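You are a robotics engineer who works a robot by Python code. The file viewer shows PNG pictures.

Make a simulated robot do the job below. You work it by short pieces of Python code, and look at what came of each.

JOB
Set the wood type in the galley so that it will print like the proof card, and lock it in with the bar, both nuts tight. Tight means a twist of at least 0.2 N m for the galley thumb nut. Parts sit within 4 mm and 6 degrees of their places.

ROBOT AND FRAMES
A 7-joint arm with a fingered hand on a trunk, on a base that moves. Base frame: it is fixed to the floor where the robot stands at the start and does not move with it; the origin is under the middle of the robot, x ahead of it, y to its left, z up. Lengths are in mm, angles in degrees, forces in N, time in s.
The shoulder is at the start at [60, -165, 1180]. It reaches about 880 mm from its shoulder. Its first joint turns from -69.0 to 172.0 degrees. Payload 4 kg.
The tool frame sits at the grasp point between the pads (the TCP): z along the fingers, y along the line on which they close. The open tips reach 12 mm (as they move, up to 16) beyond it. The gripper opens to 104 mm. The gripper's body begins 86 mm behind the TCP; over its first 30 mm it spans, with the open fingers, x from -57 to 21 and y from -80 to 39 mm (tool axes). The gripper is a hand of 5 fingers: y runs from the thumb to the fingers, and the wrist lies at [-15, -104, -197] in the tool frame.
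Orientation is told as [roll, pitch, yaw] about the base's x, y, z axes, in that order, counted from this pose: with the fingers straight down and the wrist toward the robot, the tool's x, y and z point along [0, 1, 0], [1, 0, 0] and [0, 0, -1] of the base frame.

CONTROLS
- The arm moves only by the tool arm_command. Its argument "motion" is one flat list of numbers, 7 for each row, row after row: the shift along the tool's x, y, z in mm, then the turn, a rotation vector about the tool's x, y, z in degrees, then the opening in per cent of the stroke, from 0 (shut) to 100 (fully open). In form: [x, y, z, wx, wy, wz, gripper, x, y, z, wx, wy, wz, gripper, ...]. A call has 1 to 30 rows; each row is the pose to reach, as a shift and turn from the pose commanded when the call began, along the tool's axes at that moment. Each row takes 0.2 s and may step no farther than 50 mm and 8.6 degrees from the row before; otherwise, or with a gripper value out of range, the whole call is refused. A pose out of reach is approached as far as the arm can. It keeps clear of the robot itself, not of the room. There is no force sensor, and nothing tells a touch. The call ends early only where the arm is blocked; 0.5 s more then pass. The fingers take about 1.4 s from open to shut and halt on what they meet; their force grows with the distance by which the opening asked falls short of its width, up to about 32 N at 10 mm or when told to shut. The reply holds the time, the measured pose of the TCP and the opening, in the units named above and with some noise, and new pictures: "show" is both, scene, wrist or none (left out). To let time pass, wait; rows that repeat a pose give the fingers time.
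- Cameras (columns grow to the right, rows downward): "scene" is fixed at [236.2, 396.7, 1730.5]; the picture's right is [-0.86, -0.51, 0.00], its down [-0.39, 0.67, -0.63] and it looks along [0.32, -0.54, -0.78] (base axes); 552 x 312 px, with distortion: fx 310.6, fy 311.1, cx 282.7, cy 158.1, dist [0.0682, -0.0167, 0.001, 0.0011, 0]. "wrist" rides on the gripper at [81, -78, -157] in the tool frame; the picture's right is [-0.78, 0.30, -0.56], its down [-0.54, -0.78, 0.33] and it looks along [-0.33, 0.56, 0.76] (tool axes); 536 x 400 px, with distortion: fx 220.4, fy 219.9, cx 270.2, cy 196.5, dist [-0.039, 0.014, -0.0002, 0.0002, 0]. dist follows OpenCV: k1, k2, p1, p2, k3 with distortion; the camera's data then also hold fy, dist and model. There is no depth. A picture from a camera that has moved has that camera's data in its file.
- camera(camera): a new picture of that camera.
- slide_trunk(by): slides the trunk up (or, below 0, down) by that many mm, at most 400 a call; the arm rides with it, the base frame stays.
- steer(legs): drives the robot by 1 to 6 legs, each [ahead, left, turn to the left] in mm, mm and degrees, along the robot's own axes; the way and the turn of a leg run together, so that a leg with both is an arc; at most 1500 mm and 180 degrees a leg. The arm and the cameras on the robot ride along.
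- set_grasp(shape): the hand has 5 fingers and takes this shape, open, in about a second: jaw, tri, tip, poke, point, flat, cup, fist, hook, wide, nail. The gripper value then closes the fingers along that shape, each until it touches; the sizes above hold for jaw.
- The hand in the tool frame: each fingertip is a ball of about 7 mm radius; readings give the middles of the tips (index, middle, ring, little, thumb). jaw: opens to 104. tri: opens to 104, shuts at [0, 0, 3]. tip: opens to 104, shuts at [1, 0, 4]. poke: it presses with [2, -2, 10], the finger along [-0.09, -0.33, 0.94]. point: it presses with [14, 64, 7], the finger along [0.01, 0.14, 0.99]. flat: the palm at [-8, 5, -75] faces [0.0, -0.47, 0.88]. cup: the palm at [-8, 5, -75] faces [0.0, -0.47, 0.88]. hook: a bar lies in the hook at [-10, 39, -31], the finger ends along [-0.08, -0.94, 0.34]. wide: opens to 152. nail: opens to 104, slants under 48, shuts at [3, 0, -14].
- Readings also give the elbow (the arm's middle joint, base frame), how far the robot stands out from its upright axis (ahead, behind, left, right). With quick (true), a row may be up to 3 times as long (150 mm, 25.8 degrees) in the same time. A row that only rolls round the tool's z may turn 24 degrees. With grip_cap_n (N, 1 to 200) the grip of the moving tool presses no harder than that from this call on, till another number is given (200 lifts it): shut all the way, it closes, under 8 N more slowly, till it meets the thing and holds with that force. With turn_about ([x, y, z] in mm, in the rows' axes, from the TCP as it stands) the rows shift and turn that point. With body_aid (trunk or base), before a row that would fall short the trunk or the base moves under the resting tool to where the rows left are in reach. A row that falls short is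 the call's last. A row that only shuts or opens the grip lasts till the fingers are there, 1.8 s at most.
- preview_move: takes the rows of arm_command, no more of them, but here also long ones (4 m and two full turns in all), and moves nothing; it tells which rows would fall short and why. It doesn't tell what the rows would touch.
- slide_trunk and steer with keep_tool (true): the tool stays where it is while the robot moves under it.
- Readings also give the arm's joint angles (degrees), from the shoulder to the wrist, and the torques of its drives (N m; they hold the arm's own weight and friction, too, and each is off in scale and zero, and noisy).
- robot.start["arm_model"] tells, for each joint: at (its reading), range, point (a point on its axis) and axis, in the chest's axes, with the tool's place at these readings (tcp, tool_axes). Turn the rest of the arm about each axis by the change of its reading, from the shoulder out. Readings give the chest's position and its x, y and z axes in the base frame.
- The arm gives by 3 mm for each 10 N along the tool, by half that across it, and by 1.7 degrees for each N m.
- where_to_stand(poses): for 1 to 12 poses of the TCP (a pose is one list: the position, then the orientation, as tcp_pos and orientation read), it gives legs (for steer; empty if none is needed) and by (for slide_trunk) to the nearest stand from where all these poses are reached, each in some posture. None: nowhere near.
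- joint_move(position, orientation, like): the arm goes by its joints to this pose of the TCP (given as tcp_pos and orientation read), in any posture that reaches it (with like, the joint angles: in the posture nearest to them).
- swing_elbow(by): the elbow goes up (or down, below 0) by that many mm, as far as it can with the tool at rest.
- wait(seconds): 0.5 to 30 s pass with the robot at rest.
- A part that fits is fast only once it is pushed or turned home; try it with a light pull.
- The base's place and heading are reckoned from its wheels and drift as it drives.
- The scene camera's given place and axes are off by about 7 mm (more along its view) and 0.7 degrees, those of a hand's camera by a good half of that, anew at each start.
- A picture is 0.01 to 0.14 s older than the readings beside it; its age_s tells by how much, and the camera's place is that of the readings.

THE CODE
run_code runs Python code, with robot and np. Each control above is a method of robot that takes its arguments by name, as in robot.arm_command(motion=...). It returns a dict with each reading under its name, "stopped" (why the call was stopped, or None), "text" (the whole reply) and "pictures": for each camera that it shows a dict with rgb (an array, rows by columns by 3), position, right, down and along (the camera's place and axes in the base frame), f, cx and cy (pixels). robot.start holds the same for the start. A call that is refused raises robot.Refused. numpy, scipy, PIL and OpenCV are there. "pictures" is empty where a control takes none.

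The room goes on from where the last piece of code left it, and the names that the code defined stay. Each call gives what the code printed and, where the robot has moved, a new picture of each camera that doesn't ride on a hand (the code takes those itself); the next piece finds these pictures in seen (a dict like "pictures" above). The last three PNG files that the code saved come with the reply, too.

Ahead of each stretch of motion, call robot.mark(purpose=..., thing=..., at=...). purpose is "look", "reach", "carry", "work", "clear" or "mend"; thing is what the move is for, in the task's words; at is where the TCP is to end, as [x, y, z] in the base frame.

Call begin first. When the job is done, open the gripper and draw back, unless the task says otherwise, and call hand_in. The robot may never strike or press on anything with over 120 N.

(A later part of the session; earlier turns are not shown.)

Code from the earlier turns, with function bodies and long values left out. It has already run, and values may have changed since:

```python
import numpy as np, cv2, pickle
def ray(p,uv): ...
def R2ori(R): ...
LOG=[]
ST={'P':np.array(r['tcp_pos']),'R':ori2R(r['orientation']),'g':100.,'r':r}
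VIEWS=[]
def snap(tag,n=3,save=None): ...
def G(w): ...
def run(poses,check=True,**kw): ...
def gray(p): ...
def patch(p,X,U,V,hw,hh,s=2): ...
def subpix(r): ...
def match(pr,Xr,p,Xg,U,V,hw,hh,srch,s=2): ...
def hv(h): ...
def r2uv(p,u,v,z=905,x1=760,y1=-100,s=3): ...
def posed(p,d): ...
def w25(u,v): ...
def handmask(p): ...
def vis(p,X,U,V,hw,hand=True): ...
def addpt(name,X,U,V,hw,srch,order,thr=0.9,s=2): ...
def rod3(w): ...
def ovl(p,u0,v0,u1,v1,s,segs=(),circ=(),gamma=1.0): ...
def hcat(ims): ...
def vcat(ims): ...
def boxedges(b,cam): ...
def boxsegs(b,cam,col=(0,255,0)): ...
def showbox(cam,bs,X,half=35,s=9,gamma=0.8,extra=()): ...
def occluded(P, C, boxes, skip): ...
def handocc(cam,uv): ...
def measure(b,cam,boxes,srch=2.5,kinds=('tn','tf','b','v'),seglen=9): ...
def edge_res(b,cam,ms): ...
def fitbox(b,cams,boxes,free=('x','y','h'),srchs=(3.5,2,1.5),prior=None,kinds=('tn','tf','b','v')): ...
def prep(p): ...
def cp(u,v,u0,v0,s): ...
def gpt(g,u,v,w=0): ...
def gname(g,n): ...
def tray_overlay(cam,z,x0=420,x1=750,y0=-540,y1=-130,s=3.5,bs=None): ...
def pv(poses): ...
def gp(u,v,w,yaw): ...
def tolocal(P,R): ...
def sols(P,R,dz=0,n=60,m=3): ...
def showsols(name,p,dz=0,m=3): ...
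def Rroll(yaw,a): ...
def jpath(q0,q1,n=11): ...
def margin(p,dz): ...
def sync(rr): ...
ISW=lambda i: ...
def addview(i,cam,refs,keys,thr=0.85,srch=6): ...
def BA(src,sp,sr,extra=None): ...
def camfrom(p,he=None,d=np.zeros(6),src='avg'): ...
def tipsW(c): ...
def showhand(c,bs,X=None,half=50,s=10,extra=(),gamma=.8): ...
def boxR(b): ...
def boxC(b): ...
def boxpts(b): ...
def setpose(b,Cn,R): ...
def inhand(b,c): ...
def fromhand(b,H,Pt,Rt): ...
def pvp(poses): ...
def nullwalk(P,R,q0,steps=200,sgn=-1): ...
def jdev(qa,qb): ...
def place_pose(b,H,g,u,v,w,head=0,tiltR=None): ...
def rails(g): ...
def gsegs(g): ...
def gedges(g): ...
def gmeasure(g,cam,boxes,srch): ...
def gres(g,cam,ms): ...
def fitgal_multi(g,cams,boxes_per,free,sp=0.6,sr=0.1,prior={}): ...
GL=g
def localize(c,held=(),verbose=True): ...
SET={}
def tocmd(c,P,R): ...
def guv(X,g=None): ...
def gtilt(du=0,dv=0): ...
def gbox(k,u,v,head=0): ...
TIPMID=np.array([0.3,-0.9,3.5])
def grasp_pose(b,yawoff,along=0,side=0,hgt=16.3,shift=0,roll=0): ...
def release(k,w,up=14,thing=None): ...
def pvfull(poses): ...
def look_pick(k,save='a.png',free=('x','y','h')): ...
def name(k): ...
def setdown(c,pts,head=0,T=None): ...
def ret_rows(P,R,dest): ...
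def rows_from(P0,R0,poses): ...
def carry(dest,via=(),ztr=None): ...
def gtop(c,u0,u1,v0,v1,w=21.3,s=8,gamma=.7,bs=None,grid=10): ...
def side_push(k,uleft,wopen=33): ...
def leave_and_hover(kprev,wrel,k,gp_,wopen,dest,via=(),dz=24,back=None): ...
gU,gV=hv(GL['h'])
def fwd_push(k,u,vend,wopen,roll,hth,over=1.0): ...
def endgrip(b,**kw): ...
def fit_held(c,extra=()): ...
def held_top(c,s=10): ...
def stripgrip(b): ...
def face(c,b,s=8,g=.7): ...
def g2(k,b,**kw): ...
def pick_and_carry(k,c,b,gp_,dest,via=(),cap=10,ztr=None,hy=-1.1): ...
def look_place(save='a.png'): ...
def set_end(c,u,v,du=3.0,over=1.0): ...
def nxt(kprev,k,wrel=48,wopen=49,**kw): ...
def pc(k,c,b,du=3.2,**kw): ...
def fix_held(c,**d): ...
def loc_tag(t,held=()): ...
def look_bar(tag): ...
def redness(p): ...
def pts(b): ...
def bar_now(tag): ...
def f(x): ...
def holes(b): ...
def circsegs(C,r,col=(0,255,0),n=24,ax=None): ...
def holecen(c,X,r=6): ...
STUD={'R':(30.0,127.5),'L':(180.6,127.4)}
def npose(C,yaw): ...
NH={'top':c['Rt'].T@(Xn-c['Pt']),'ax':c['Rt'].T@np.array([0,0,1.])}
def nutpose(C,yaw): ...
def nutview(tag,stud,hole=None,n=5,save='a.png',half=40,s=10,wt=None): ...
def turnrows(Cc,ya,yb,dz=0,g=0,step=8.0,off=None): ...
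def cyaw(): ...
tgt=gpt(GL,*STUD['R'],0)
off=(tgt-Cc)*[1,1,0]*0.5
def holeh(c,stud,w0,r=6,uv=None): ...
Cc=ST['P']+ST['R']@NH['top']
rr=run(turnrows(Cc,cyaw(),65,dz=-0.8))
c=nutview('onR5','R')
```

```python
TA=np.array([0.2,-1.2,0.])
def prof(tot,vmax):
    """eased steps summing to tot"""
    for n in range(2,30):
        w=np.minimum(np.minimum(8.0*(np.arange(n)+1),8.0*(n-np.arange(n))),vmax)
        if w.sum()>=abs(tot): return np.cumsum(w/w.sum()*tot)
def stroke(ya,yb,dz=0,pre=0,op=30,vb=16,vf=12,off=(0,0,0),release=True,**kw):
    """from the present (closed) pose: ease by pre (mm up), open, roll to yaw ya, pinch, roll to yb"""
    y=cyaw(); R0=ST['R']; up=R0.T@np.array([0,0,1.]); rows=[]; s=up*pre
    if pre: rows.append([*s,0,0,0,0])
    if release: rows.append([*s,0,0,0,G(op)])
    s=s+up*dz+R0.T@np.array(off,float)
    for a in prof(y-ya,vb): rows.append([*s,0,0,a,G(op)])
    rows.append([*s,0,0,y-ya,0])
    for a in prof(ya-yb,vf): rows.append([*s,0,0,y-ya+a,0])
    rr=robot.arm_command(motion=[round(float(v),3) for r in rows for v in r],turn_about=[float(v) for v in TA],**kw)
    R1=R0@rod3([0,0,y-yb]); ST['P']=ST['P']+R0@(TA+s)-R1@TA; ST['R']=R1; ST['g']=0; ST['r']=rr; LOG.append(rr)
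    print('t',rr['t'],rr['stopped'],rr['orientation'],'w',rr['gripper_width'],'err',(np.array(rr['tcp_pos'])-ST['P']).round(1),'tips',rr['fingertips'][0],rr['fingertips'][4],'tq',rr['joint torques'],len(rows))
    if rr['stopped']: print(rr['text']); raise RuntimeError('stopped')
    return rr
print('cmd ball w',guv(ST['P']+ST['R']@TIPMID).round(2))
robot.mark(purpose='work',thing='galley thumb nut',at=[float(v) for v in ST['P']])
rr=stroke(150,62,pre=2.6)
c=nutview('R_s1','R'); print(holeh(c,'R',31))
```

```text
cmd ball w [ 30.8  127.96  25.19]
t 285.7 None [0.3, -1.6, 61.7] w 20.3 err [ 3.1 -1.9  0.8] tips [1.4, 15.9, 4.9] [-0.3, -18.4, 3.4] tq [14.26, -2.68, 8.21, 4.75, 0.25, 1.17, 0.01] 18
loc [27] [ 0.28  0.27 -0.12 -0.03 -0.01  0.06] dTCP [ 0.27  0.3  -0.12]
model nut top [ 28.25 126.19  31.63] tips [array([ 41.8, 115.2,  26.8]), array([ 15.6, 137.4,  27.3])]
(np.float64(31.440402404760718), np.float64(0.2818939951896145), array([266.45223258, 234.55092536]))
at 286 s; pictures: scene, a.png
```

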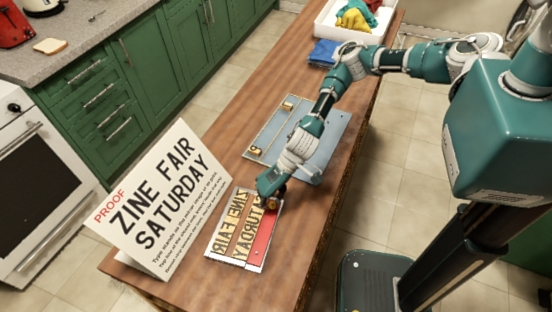

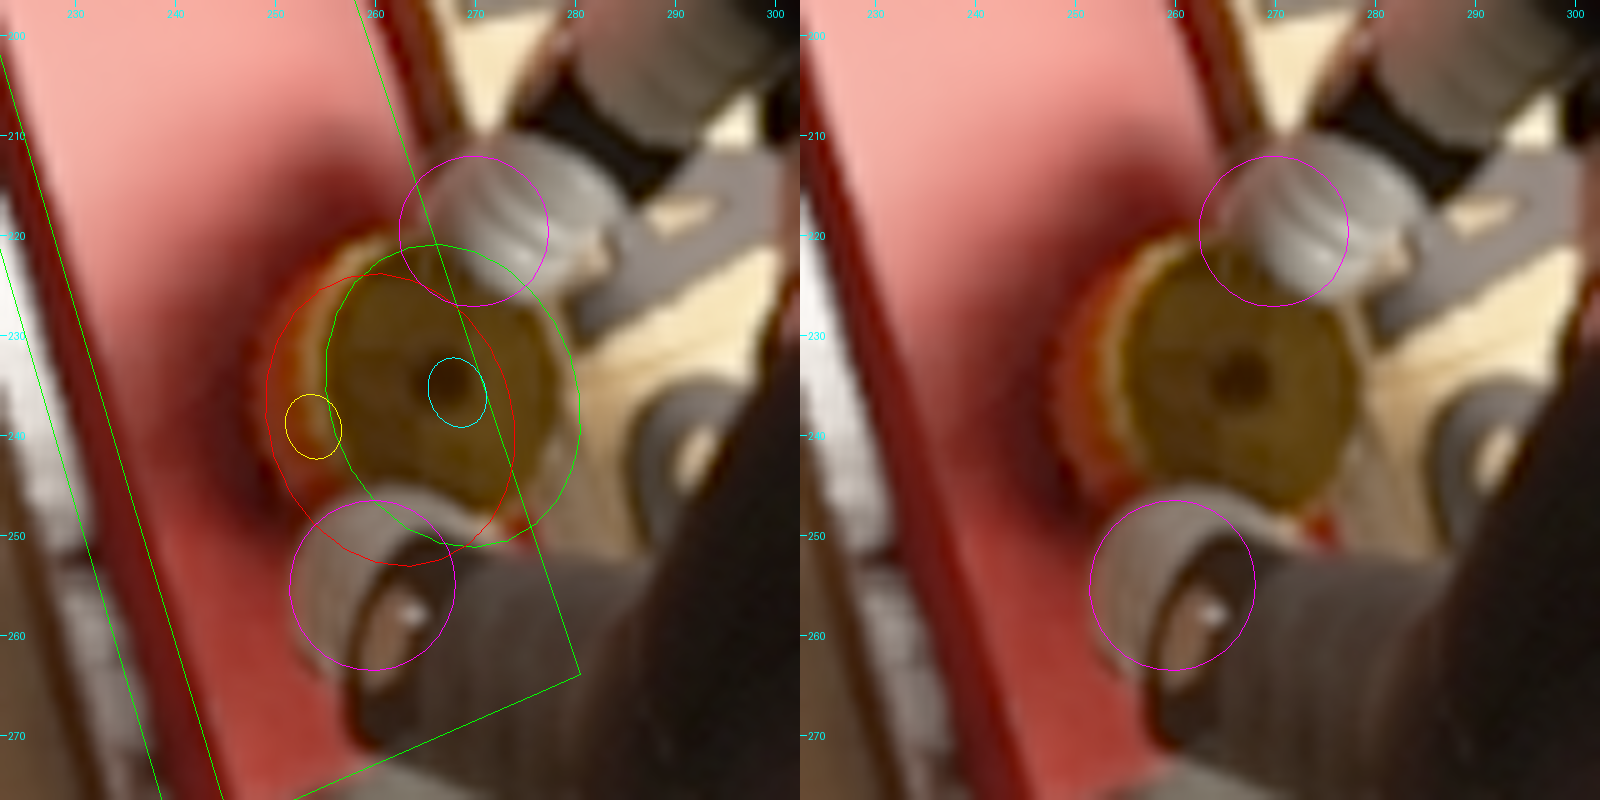

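```python
print(LOG[-1]['text']); print(LOG[-2]['text']); print(ST['P'])
pv=robot.preview_move(motion=[0,0,0,0,0,0,0]); print(pv['text'][:600])
r=robot.camera(camera='wrist'); print({k:v for k,v in r.items() if k not in('pictures','text')})
```

```text
t: 285.7
tcp_pos: [513.0, -5.5, 901.6]
orientation: [0.3, -1.6, 61.7]
gripper_width: 20.3
shape: tip
fingertips: [[1.4, 15.9, 4.9], [-8.1, -1.9, -58.7], [-24.6, -5.4, -66.1], [-36.5, -5.7, -70.0], [-0.3, -18.4, 3.4]]
joint angles: [58.7, 39.2, -90.5, 106.8, 34.2, -46.8, 43.9]
joint torques: [14.26, -2.68, 8.21, 4.75, 0.25, 1.17, 0.01]
elbow: [468.3, -420.1, 1173.2]
joints allow a turn about the tool's z of: [140.0, -30.0]
trunk travel left (down, up): [-810.0, 100.0]
robot x, y, heading: [55.9, -189.5, 22.0]
stands out: [548.0, 240.0, 240.0, 430.0]
chest position: [62.4, -194.2, 1315.1]
chest axes: [[0.9273, 0.3742, -0.0031], [-0.3742, 0.9273, 0.0026], [0.0038, -0.0012, 1.0]]
t: 280.2
tcp_pos: [510.3, -3.8, 900.3]
orientation: [0.3, -1.7, 64.8]
gripper_width: 20.2
shape: tip
fingertips: [[0.2, 15.5, 4.1], [-7.5, -2.7, -59.7], [-25.5, -5.4, -65.0], [-36.5, -5.3, -69.4], [-1.0, -19.2, 2.5]]
joint angles: [58.2, 39.3, -89.5, 106.0, 37.3, -45.2, 38.4]
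joint torques: [13.45, -0.66, 7.31, 3.39, -0.23, 0.49, -0.14]
elbow: [464.0, -420.8, 1168.3]
joints allow a turn about the tool's z of: [140.0, -190.0]
trunk travel left (down, up): [-810.0, 100.0]
robot x, y, heading: [55.8, -189.5, 22.0]
stands out: [549.0, 240.0, 240.0, 431.0]
chest position: [60.7, -194.5, 1313.9]
chest axes: [[0.9273, 0.3744, -0.002], [-0.3744, 0.9273, 0.0024], [0.0028, -0.0015, 1.0]]
[509.90315811  -3.57074032 900.84546627]
every row is in reach
fingertips at the last pose, as now bent (base frame): [[517.0, 11.0, 897.0], [516.0, -10.0, 960.0], [529.0, -21.0, 967.0], [539.0, -28.0, 972.0], [502.0, -20.0, 897.0]]
{'stopped': None, 'taken': ''}
at 286 s; pictures: scene
```

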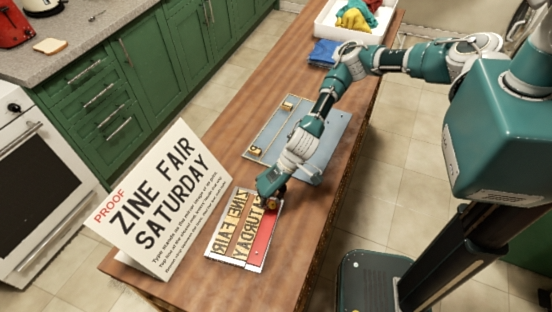

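```python
def prof(tot,vmax,a=4.5):
    for n in range(2,30):
        w=np.minimum(np.minimum(a*(np.arange(n)+1),a*(n-np.arange(n))),vmax)
        if w.sum()>=abs(tot): return np.cumsum(w/w.sum()*tot)
TURN={'R':0.,'L':0.}
def stroke(stud,ya,yb,wg,press=1.0,op=30,vb=13,vf=12,off=(0,0,0),**kw):
    """open, roll back to yaw ya with the tips at height wg, pinch, press lightly and roll clockwise to yb"""
    y=cyaw(); R0=ST['R']; up=R0.T@np.array([0,0,1.]); rows=[[0,0,0,0,0,0,G(op)]]
    s=up*(wg-guv(ST['P']+R0@TIPMID)[2])+R0.T@np.array(off,float)
    for a in prof(y-ya,vb): rows.append([*s,0,0,a,G(op)])
    rows.append([*s,0,0,y-ya,0]); s=s-up*press
    for a in prof(ya-yb,vf): rows.append([*s,0,0,y-ya+a,0])
    rr=robot.arm_command(motion=[round(float(v),3) for r in rows for v in r],turn_about=[float(v) for v in TA],**kw)
    R1=R0@rod3([0,0,y-yb]); ST['P']=ST['P']+R0@(TA+s)-R1@TA; ST['R']=R1; ST['g']=0; ST['r']=rr; LOG.append(rr); TURN[stud]+=ya-yb
    print('t',rr['t'],rr['stopped'],rr['orientation'],'w',rr['gripper_width'],'err',(np.array(rr['tcp_pos'])-ST['P']).round(1),'tips',rr['fingertips'][0],rr['fingertips'][4],'tq',rr['joint torques'],len(rows))
    if rr['stopped']: print(rr['text']); raise RuntimeError('stopped')
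    return rr
HN=[]
def meas(stud,w0,tag):
    V=snap(tag,n=4); c=localize(camfrom(V),verbose=False); h=holeh(c,stud,w0); h=holeh(c,stud,h[0])
    HN.append((stud,TURN[stud],h[0],h[1])); print('   turn',TURN[stud],'top %.2f miss %.2f'%(h[0],h[1]),h[2].round(1),'tips',[guv(t).round(1) for t in tipsW(c)])
    return c,h[0]
ims=[]
for k in range(2):
    stroke('R',150,62,28.6); c,h=meas('R',31,'R_s'); ims.append(showhand(c,[],X=gpt(GL,*STUD['R'],24),half=40,s=10,gamma=.6,extra=circsegs(gpt(GL,*STUD['R'],h),13)+circsegs(gpt(GL,*STUD['R'],h),3,(0,255,255))))
hcat(ims).save('a.png')
```

```text
t 292.2 None [0.1, -1.7, 62.0] w 20.2 err [0.8 0.3 1. ] tips [-0.3, 15.1, 3.1] [-0.9, -18.4, 3.5] tq [14.64, -1.12, 8.04, 3.0, -0.61, 0.66, -0.27] 21
   turn 88.0 top 31.42 miss 0.08 [267.8 236.1] tips [array([ 41.8, 115.8,  29.1]), array([ 16.8, 138.1,  27.7])]
t 298.8 None [0.1, -1.7, 62.1] w 20.4 err [ 1.  -0.2  1. ] tips [0.9, 16.3, 3.5] [0.2, -18.5, 2.8] tq [15.02, -2.38, 8.39, 3.8, -0.59, 0.97, -0.1] 21
   turn 176.0 top 31.06 miss 0.30 [267.7 235.7] tips [array([ 42.9, 116.1,  28.7]), array([ 16.8, 139.2,  28.5])]
at 299 s; pictures: scene, a.png
```

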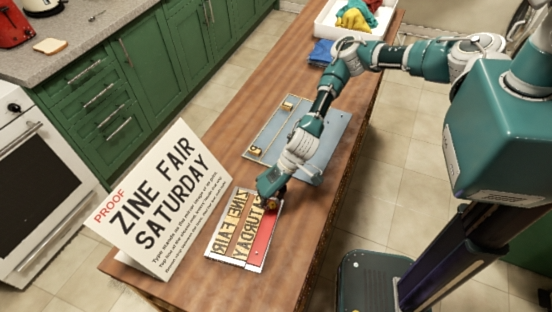

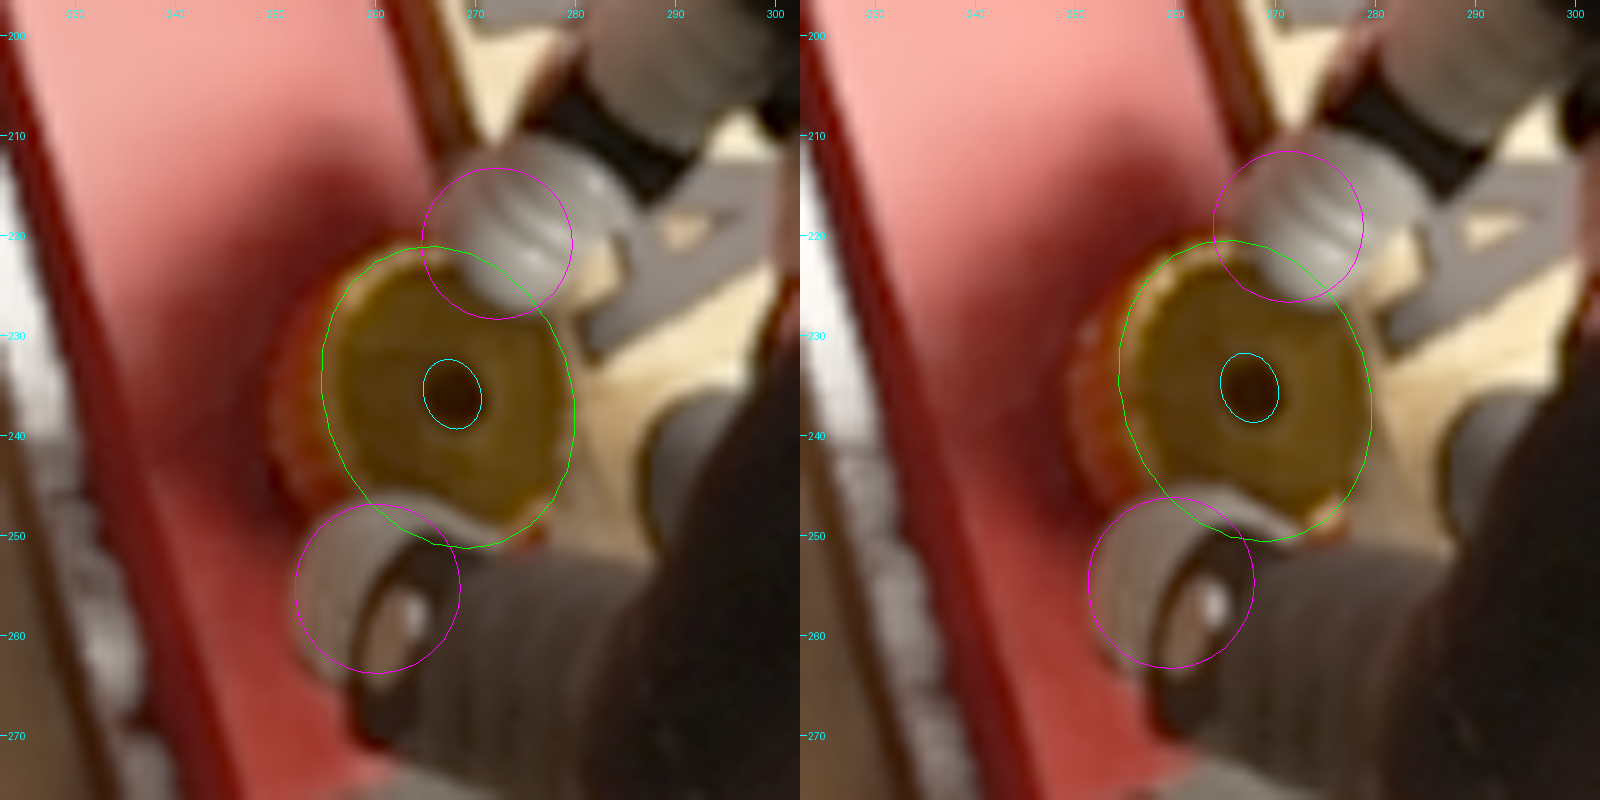

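```python
def rollcall(rows,dy,s,**kw):
    R0=ST['R']; m=[round(float(v),3) for r in rows for v in r]
    pv=robot.preview_move(motion=m,turn_about=[float(v) for v in TA])['text']
    if 'every row is in reach' not in pv: print(pv); raise RuntimeError('not in reach')
    rr=robot.arm_command(motion=m,turn_about=[float(v) for v in TA],**kw)
    R1=R0@rod3([0,0,dy]); ST['P']=ST['P']+R0@(TA+s)-R1@TA; ST['R']=R1; ST['g']=rows[-1][6]; ST['r']=rr; LOG.append(rr)
    print('t',rr['t'],rr['stopped'],rr['orientation'],'w',rr['gripper_width'],'err',(np.array(rr['tcp_pos'])-ST['P']).round(1),'q',np.round(rr['joint angles']).astype(int),'tq',rr['joint torques'],len(rows))
    if rr['stopped']: print(rr['text']); raise RuntimeError('stopped')
    return rr
def back(ya,wg,op=30,vb=14,lift=1.5,close=True,off=(0,0,0),**kw):
    y=cyaw(); R0=ST['R']; up=R0.T@np.array([0,0,1.]); rows=[[0,0,0,0,0,0,G(op)]] if ST['g']==0 else []
    s=up*(wg-guv(ST['P']+R0@TIPMID)[2])+R0.T@np.array(off,float); A=prof(y-ya,vb)
    for i,a in enumerate(A): rows.append([*(s+up*(lift if i<len(A)-1 else 0)),0,0,a,G(op)])
    if close: rows.append([*s,0,0,y-ya,0])
    return rollcall(rows,y-ya,s,**kw)
def fwd(stud,yb,press=0.6,vf=12,**kw):
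    y=cyaw(); R0=ST['R']; up=R0.T@np.array([0,0,1.]); s=-up*press
    rr=rollcall([[*s,0,0,a,0] for a in prof(y-yb,vf)],y-yb,s,**kw); TURN[stud]+=y-yb
    return rr
S=gpt(GL,*STUD['R'],30)
print(pvp([(*npose(S,y),0) for y in list(np.linspace(62,180,5))[1:]+list(np.linspace(180,-45,10))[1:]+list(np.linspace(-45,180,10))[1:]]))
back(180,29.9); c1,h=meas('R',31,'R_b')
fwd('R',-45); c,h2=meas('R',30.5,'R_f')
hcat([showhand(cc,[],X=gpt(GL,*STUD['R'],24),half=40,s=10,gamma=.6,extra=circsegs(gpt(GL,*STUD['R'],hh),13)+circsegs(gpt(GL,*STUD['R'],hh),3,(0,255,255))) for cc,hh in ((c1,h),(c,h2))]).save('a.png')
```

```text
every row is in reach
t 303.8 None [-1.4, 0.5, 180.0] w 20.3 err [0.8 1.2 1.1] q [  73   16  -99   63  116  -84 -117] tq [17.82, -1.76, 6.3, 2.39, 0.95, -0.35, -0.22] 13
   turn 176.0 top 31.17 miss 0.33 [265.7 235.5] tips [array([ 34.6, 143.6,  30.5]), array([ 26.7, 110.4,  31.1])]
t 308.6 None [1.7, 0.3, -44.7] w 20.7 err [-0.2  0.9  1.1] q [  56   12  -85   90   32 -116  139] tq [15.1, -3.79, 6.5, 2.68, -0.51, -0.13, -0.19] 21
   turn 400.99135963757067 top 29.60 miss 0.33 [266.4 235.8] tips [array([ 15.6, 117.6,  30.2]), array([ 45.7, 135.9,  31.1])]
at 309 s; pictures: scene, a.png
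```

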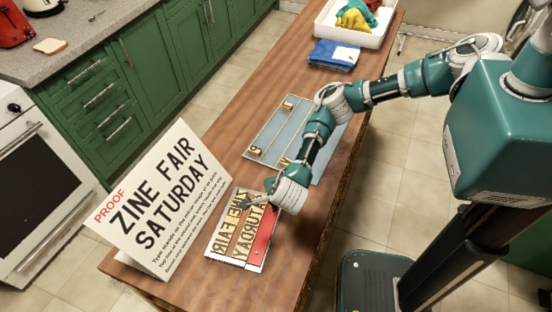

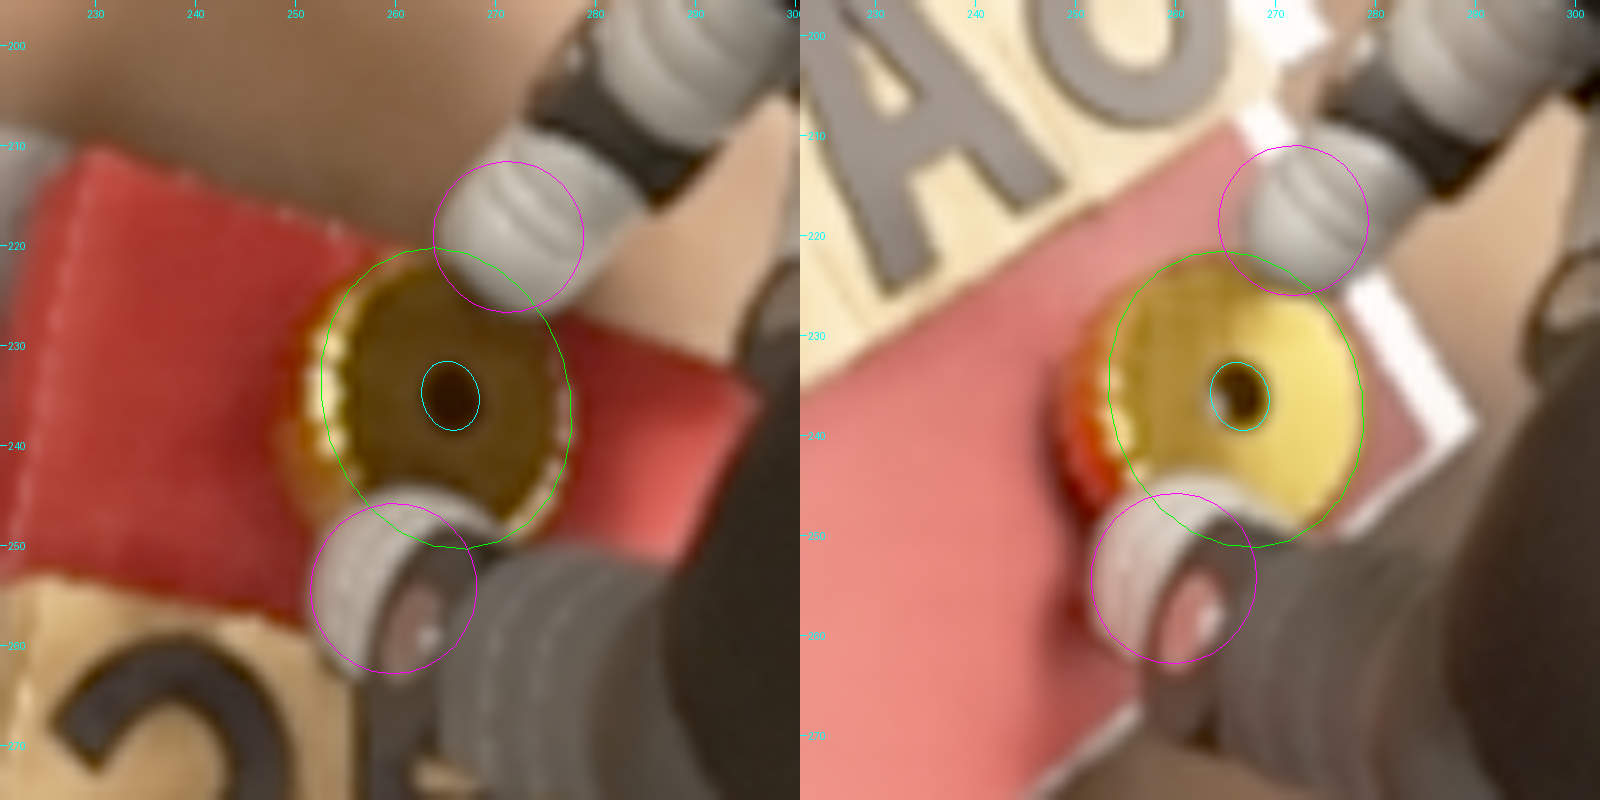

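```python
back(180,28.9); c1,h=meas('R',30,'R_b')
fwd('R',-45,press=0.5); c,h2=meas('R',29.3,'R_f')
hcat([showhand(cc,[],X=gpt(GL,*STUD['R'],24),half=40,s=10,gamma=.6,extra=circsegs(gpt(GL,*STUD['R'],hh),13)+circsegs(gpt(GL,*STUD['R'],hh),3,(0,255,255))) for cc,hh in ((c1,h),(c,h2))]).save('a.png')
gtop(c,-15,225,-10,160,s=5,bs=[b for k,b in SET.items() if b['H']>20]).save('b.png')
```

```text
t 315.5 None [-1.5, 0.7, -180.0] w 21.6 err [0.9 0.2 2. ] q [  84   12 -120   63  -45   74   56] tq [18.56, -1.79, 5.52, 0.39, 0.57, 0.24, -0.33] 21
   turn 400.99135963757067 top 31.21 miss 0.39 [265.7 235.4] tips [array([ 34.6, 144.6,  30.3]), array([ 25.4, 110.9,  32.1])]
t 320.6 None [1.7, 0.5, -44.8] w 19.1 err [ 0.5 -0.6  2.2] q [  73   10 -106   90   54 -103  153] tq [14.99, -2.61, 5.95, 1.5, -0.3, -0.02, -0.14] 21
   turn 625.9759161991007 top 29.39 miss 0.29 [266.6 236.2] tips [array([ 15.8, 118.2,  29.2]), array([ 45.7, 134.9,  31.1])]
at 321 s; pictures: scene, a.png, b.png
```

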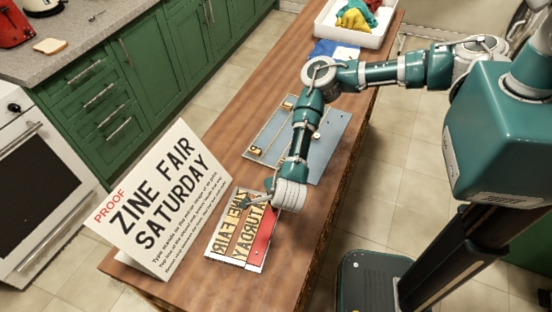

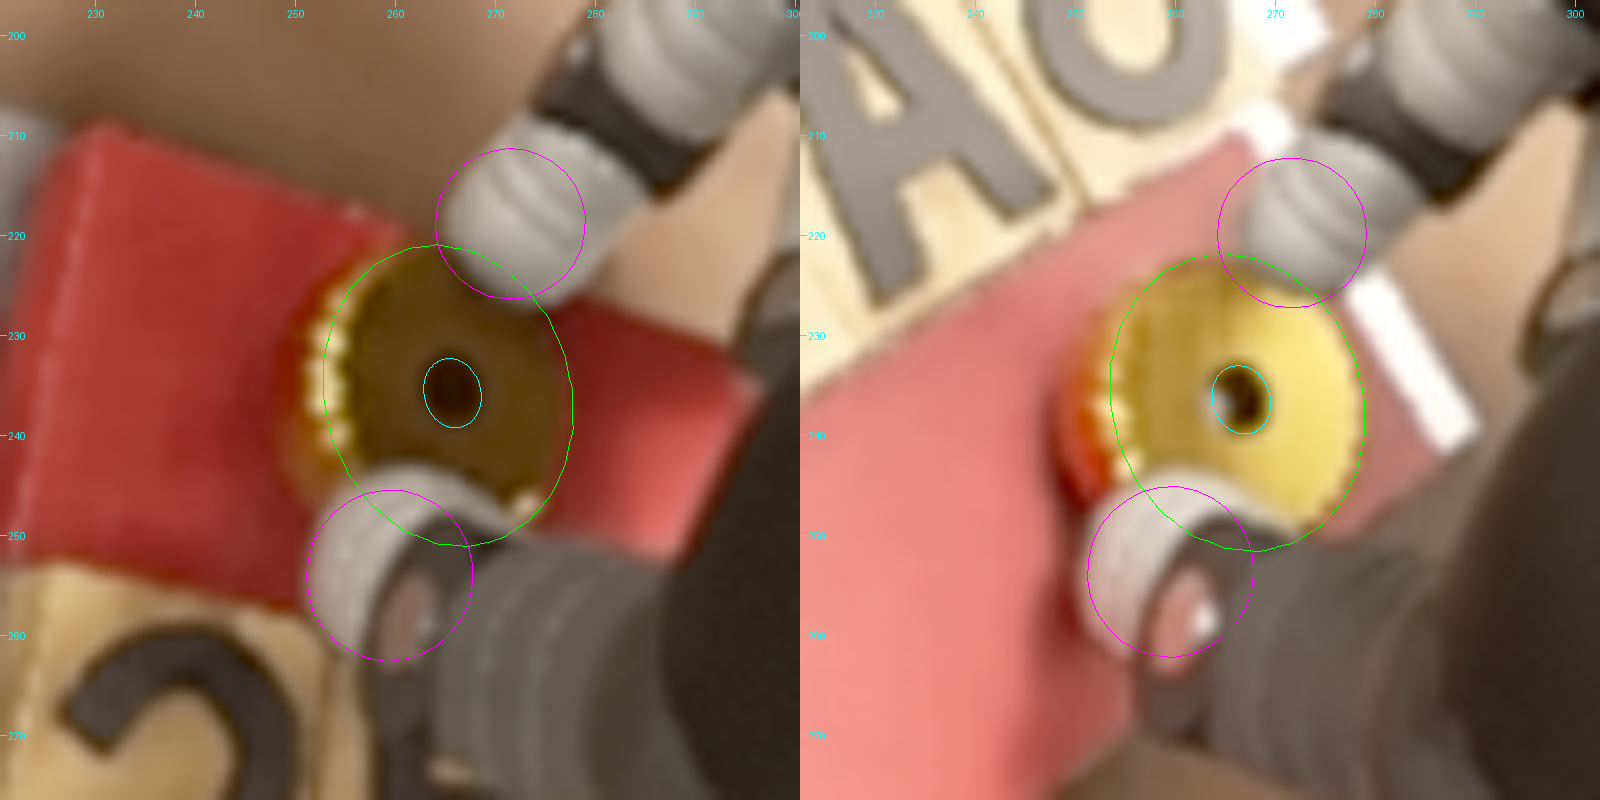

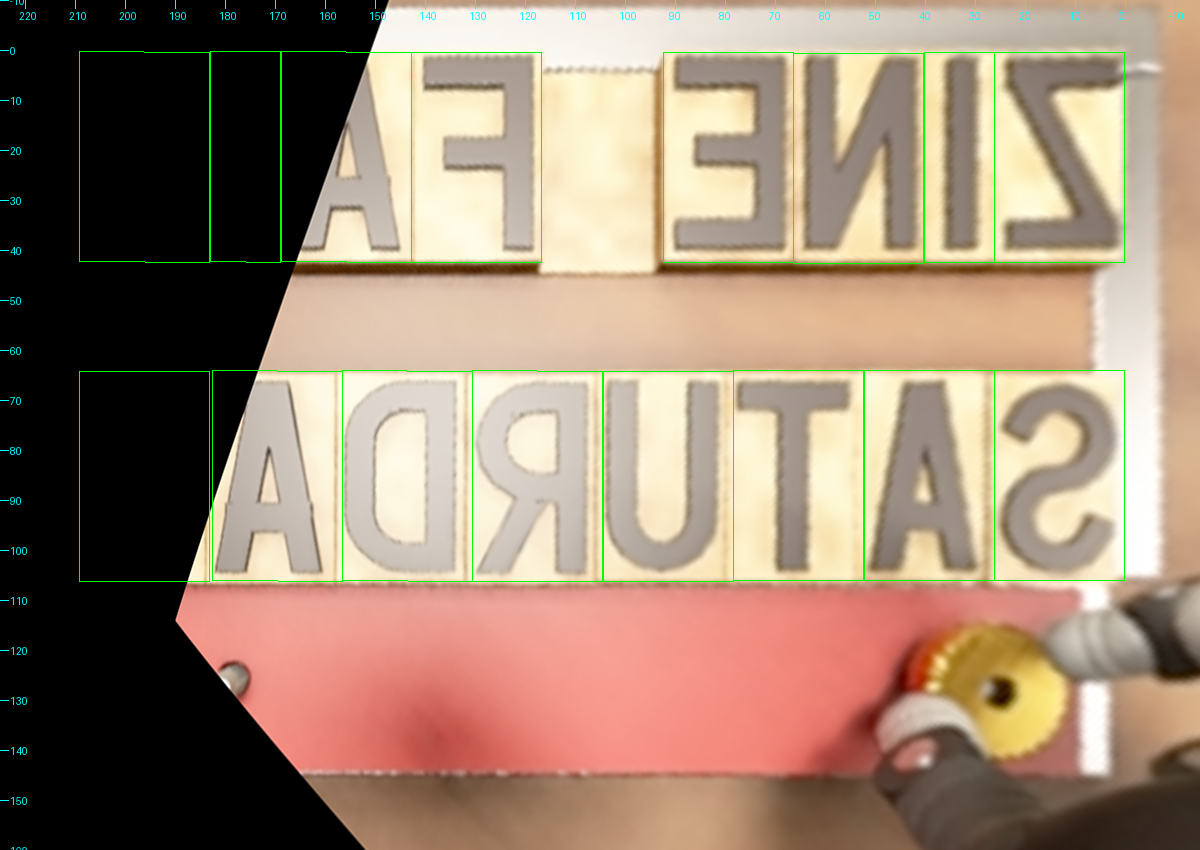

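```python
print([(i,V['tag']) for i,V in enumerate(VIEWS) if i>=98])
CL={}
for i in range(103,len(VIEWS)):
    CL[i]=localize(camfrom(VIEWS[i]),verbose=False)
ims=[]
for i in (110,112,109,111):
    ims.append(gtop(CL[i],5,55,102,152,w=30,s=16,gamma=.8,grid=5))
vcat([hcat(ims[:2]),hcat(ims[2:])]).save('a.png')
ims=[gtop(CL[i],-10,110,60,155,w=21.3,s=7,gamma=.8) for i in (110,112,109,111)]
vcat([hcat(ims[:2]),hcat(ims[2:])]).save('b.png')
```

```text
[(98, 'hovn1'), (99, 'gripn1'), (100, 'overR'), (101, 'onR'), (102, 'onR2'), (103, 'onR3'), (104, 'onR4'), (105, 'onR5'), (106, 'R_s1'), (107, 'R_s'), (108, 'R_s'), (109, 'R_b'), (110, 'R_f'), (111, 'R_b'), (112, 'R_f')]
at 321 s; pictures: a.png, b.png
```

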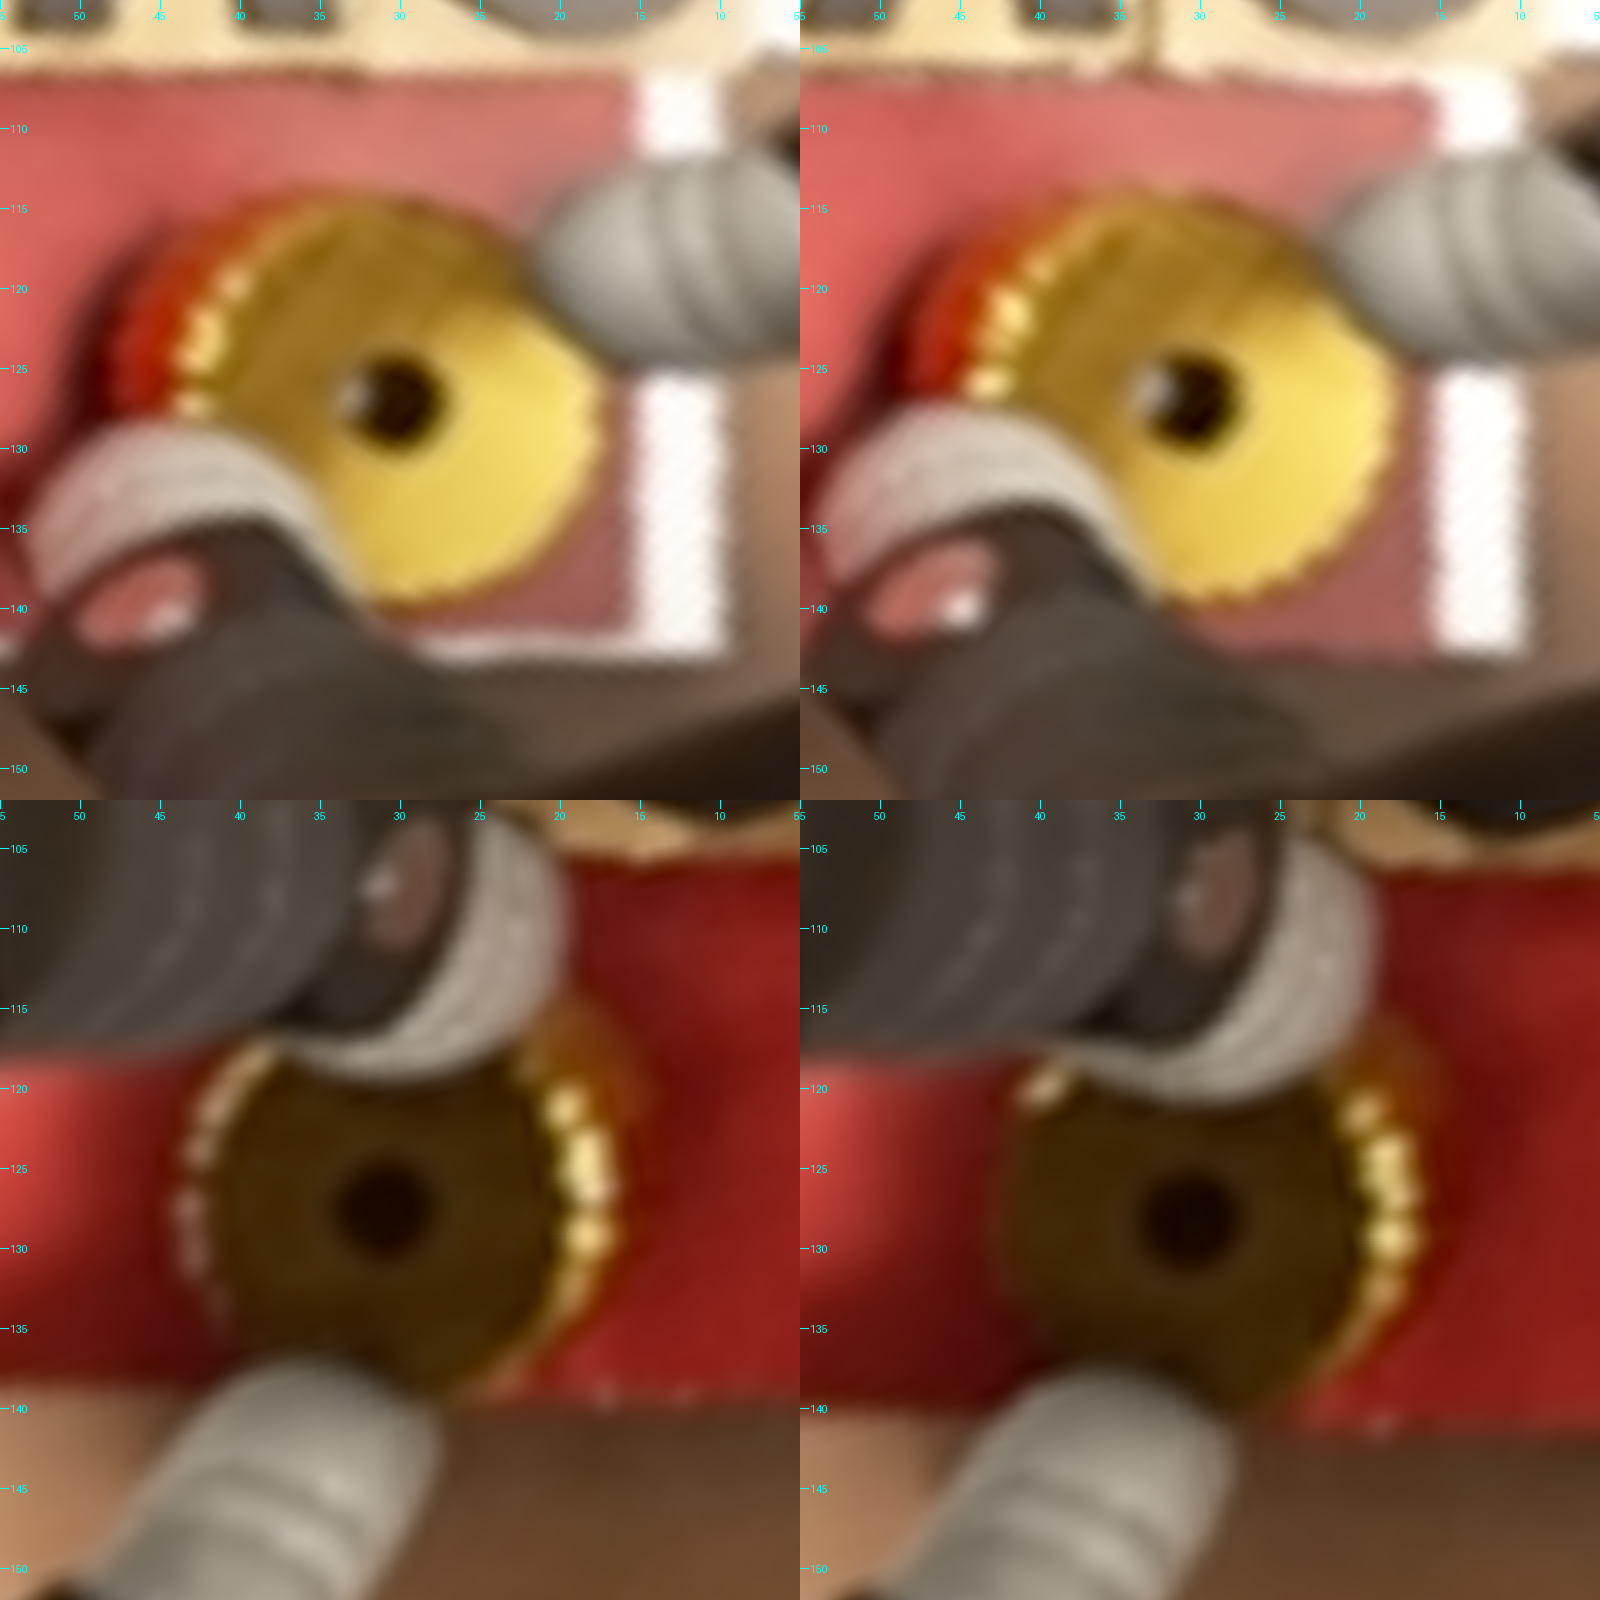

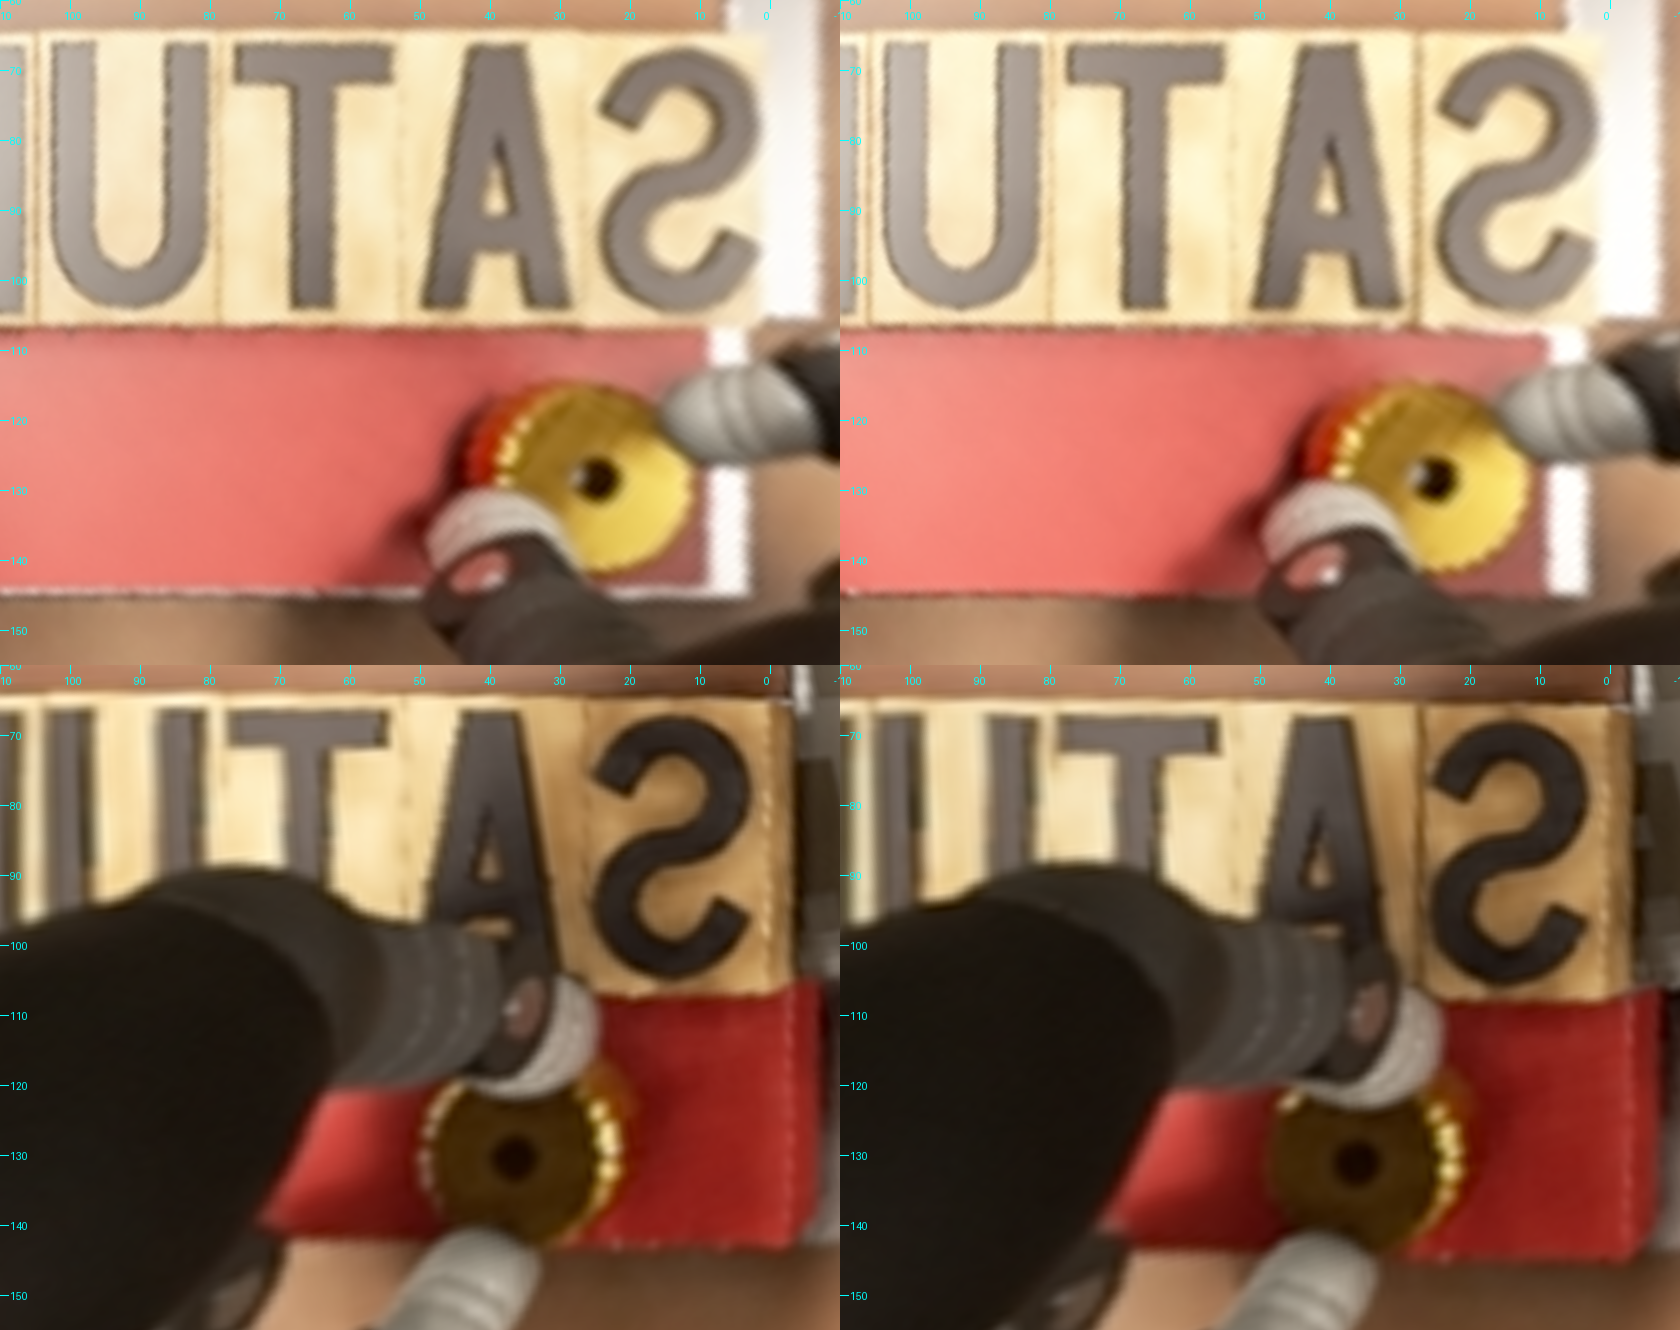

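```python
y=cyaw(); R0=ST['R']; up=R0.T@np.array([0,0,1.]); s=up*7.5
rows=[[0,0,0,0,0,0,G(30)],[*(s*.7),0,0,-3,G(30)]]+[[*s,0,0,-3+a,G(30)] for a in prof(y+3-100,11,a=5.5)]
rr=rollcall(rows,rows[-1][5],s); print(rr['elbow'],rr['chest position'])
AM=robot.start['arm_model']; print(AM)
```

```text
t 325.1 None [-0.9, -1.1, 100.1] w 31.6 err [2.3 0.2 0.5] q [ 101   20 -147   96   17    7   72] tq [17.71, -2.8, 6.33, 0.06, 0.37, 0.1, -0.24] 16
[512.6, -299.9, 1362.0] [62.0, -192.2, 1315.1]
{'at': [-11.29, 68.12, 69.74, 123.78, 88.12, -113.89, 14.11], 'range': [[-66.0, 170.0], [-23.0, 147.0], [-147.0, 147.0], [2.0, 144.0], [-164.0, 164.0], [-115.0, 115.0], [-172.0, 172.0]], 'point': [[59.3, -90.3, 0.3], [59.3, -160.3, 0.6], [51.8, -255.1, -36.3], [44.7, -483.2, -106.7], [96.7, -479.1, -16.3], [197.6, -429.3, 169.9], [230.8, -429.6, 126.0]], 'axis': [[0.0, -1.0, 0.004], [-0.9808, 0.0008, 0.1952], [-0.0727, -0.9294, -0.3618], [-0.8574, -0.127, 0.4988], [0.464, 0.2288, 0.8558], [0.1947, -0.9688, 0.1535], [0.6022, -0.0055, -0.7983]], 'slides': [False, False, False, False, False, False, False], 'tcp': [302.2, -415.6, -27.3], 'tool_axes': [[-0.0001, 1.0, -0.0069], [1.0, 0.0001, 0.0005], [0.0005, -0.0069, -1.0]]}
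at 325 s; pictures: scene
```

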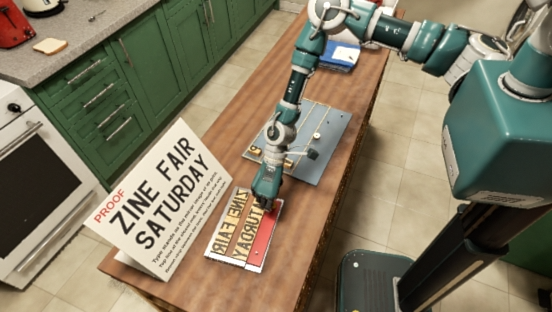

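```python
robot.mark(purpose='mend',thing='galley thumb nut',at=[float(v) for v in ST['P']])
rr=robot.swing_elbow(by=-200); print(rr['text']); ST['r']=rr; LOG.append(rr)
print(robot.preview_move(motion=[0,0,0,0,0,0,G(30)])['text'])
print([ (ST['P']+ST['R']@np.array(rr['fingertips'][i])).round(1) for i in (0,4)])
c,h=meas('R',30,'R_open')
showhand(c,[],X=gpt(GL,*STUD['R'],24),half=50,s=9,gamma=.7,extra=circsegs(gpt(GL,*STUD['R'],h),13)+circsegs(gpt(GL,*STUD['R'],h),3,(0,255,255))).save('a.png')
```

```text
t: 327.6
tcp_pos: [510.2, -2.9, 910.1]
orientation: [-0.9, -1.1, 100.0]
gripper_width: 31.6
shape: tip
fingertips: [[-0.4, 21.7, 4.1], [-9.1, -3.7, -47.1], [-25.1, -6.7, -55.9], [-36.7, -8.0, -61.5], [-0.5, -23.0, 3.4]]
joint angles: [93.1, 28.3, -133.0, 96.1, -63.9, 12.2, 143.6]
joint torques: [17.54, -2.03, 6.74, 0.88, 0.34, -0.62, -0.23]
elbow: [514.1, -345.5, 1319.8]
out of reach, approached as far as the arm can: row 1
trunk travel left (down, up): [-810.0, 100.0]
robot x, y, heading: [55.8, -189.4, 22.0]
stands out: [555.0, 240.0, 240.0, 395.0]
chest position: [62.4, -193.9, 1315.6]
chest axes: [[0.9273, 0.3744, -0.0029], [-0.3744, 0.9273, 0.002], [0.0034, -0.0008, 1.0]]
every row is in reach
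fingertips at the last pose, as now bent (base frame): [[506.0, 19.0, 906.0], [519.0, -7.0, 956.0], [535.0, -7.0, 965.0], [546.0, -6.0, 971.0], [514.0, -26.0, 906.0]]
[array([505.8,  18.2, 905.3]), array([513.7, -25.8, 905.1])]
   turn 625.9759161991007 top 29.13 miss 0.36 [261.7 238.3] tips [array([ 52.8, 124.9,  35.6]), array([  8.2, 128.5,  35.5])]
at 328 s; pictures: scene, a.png
```

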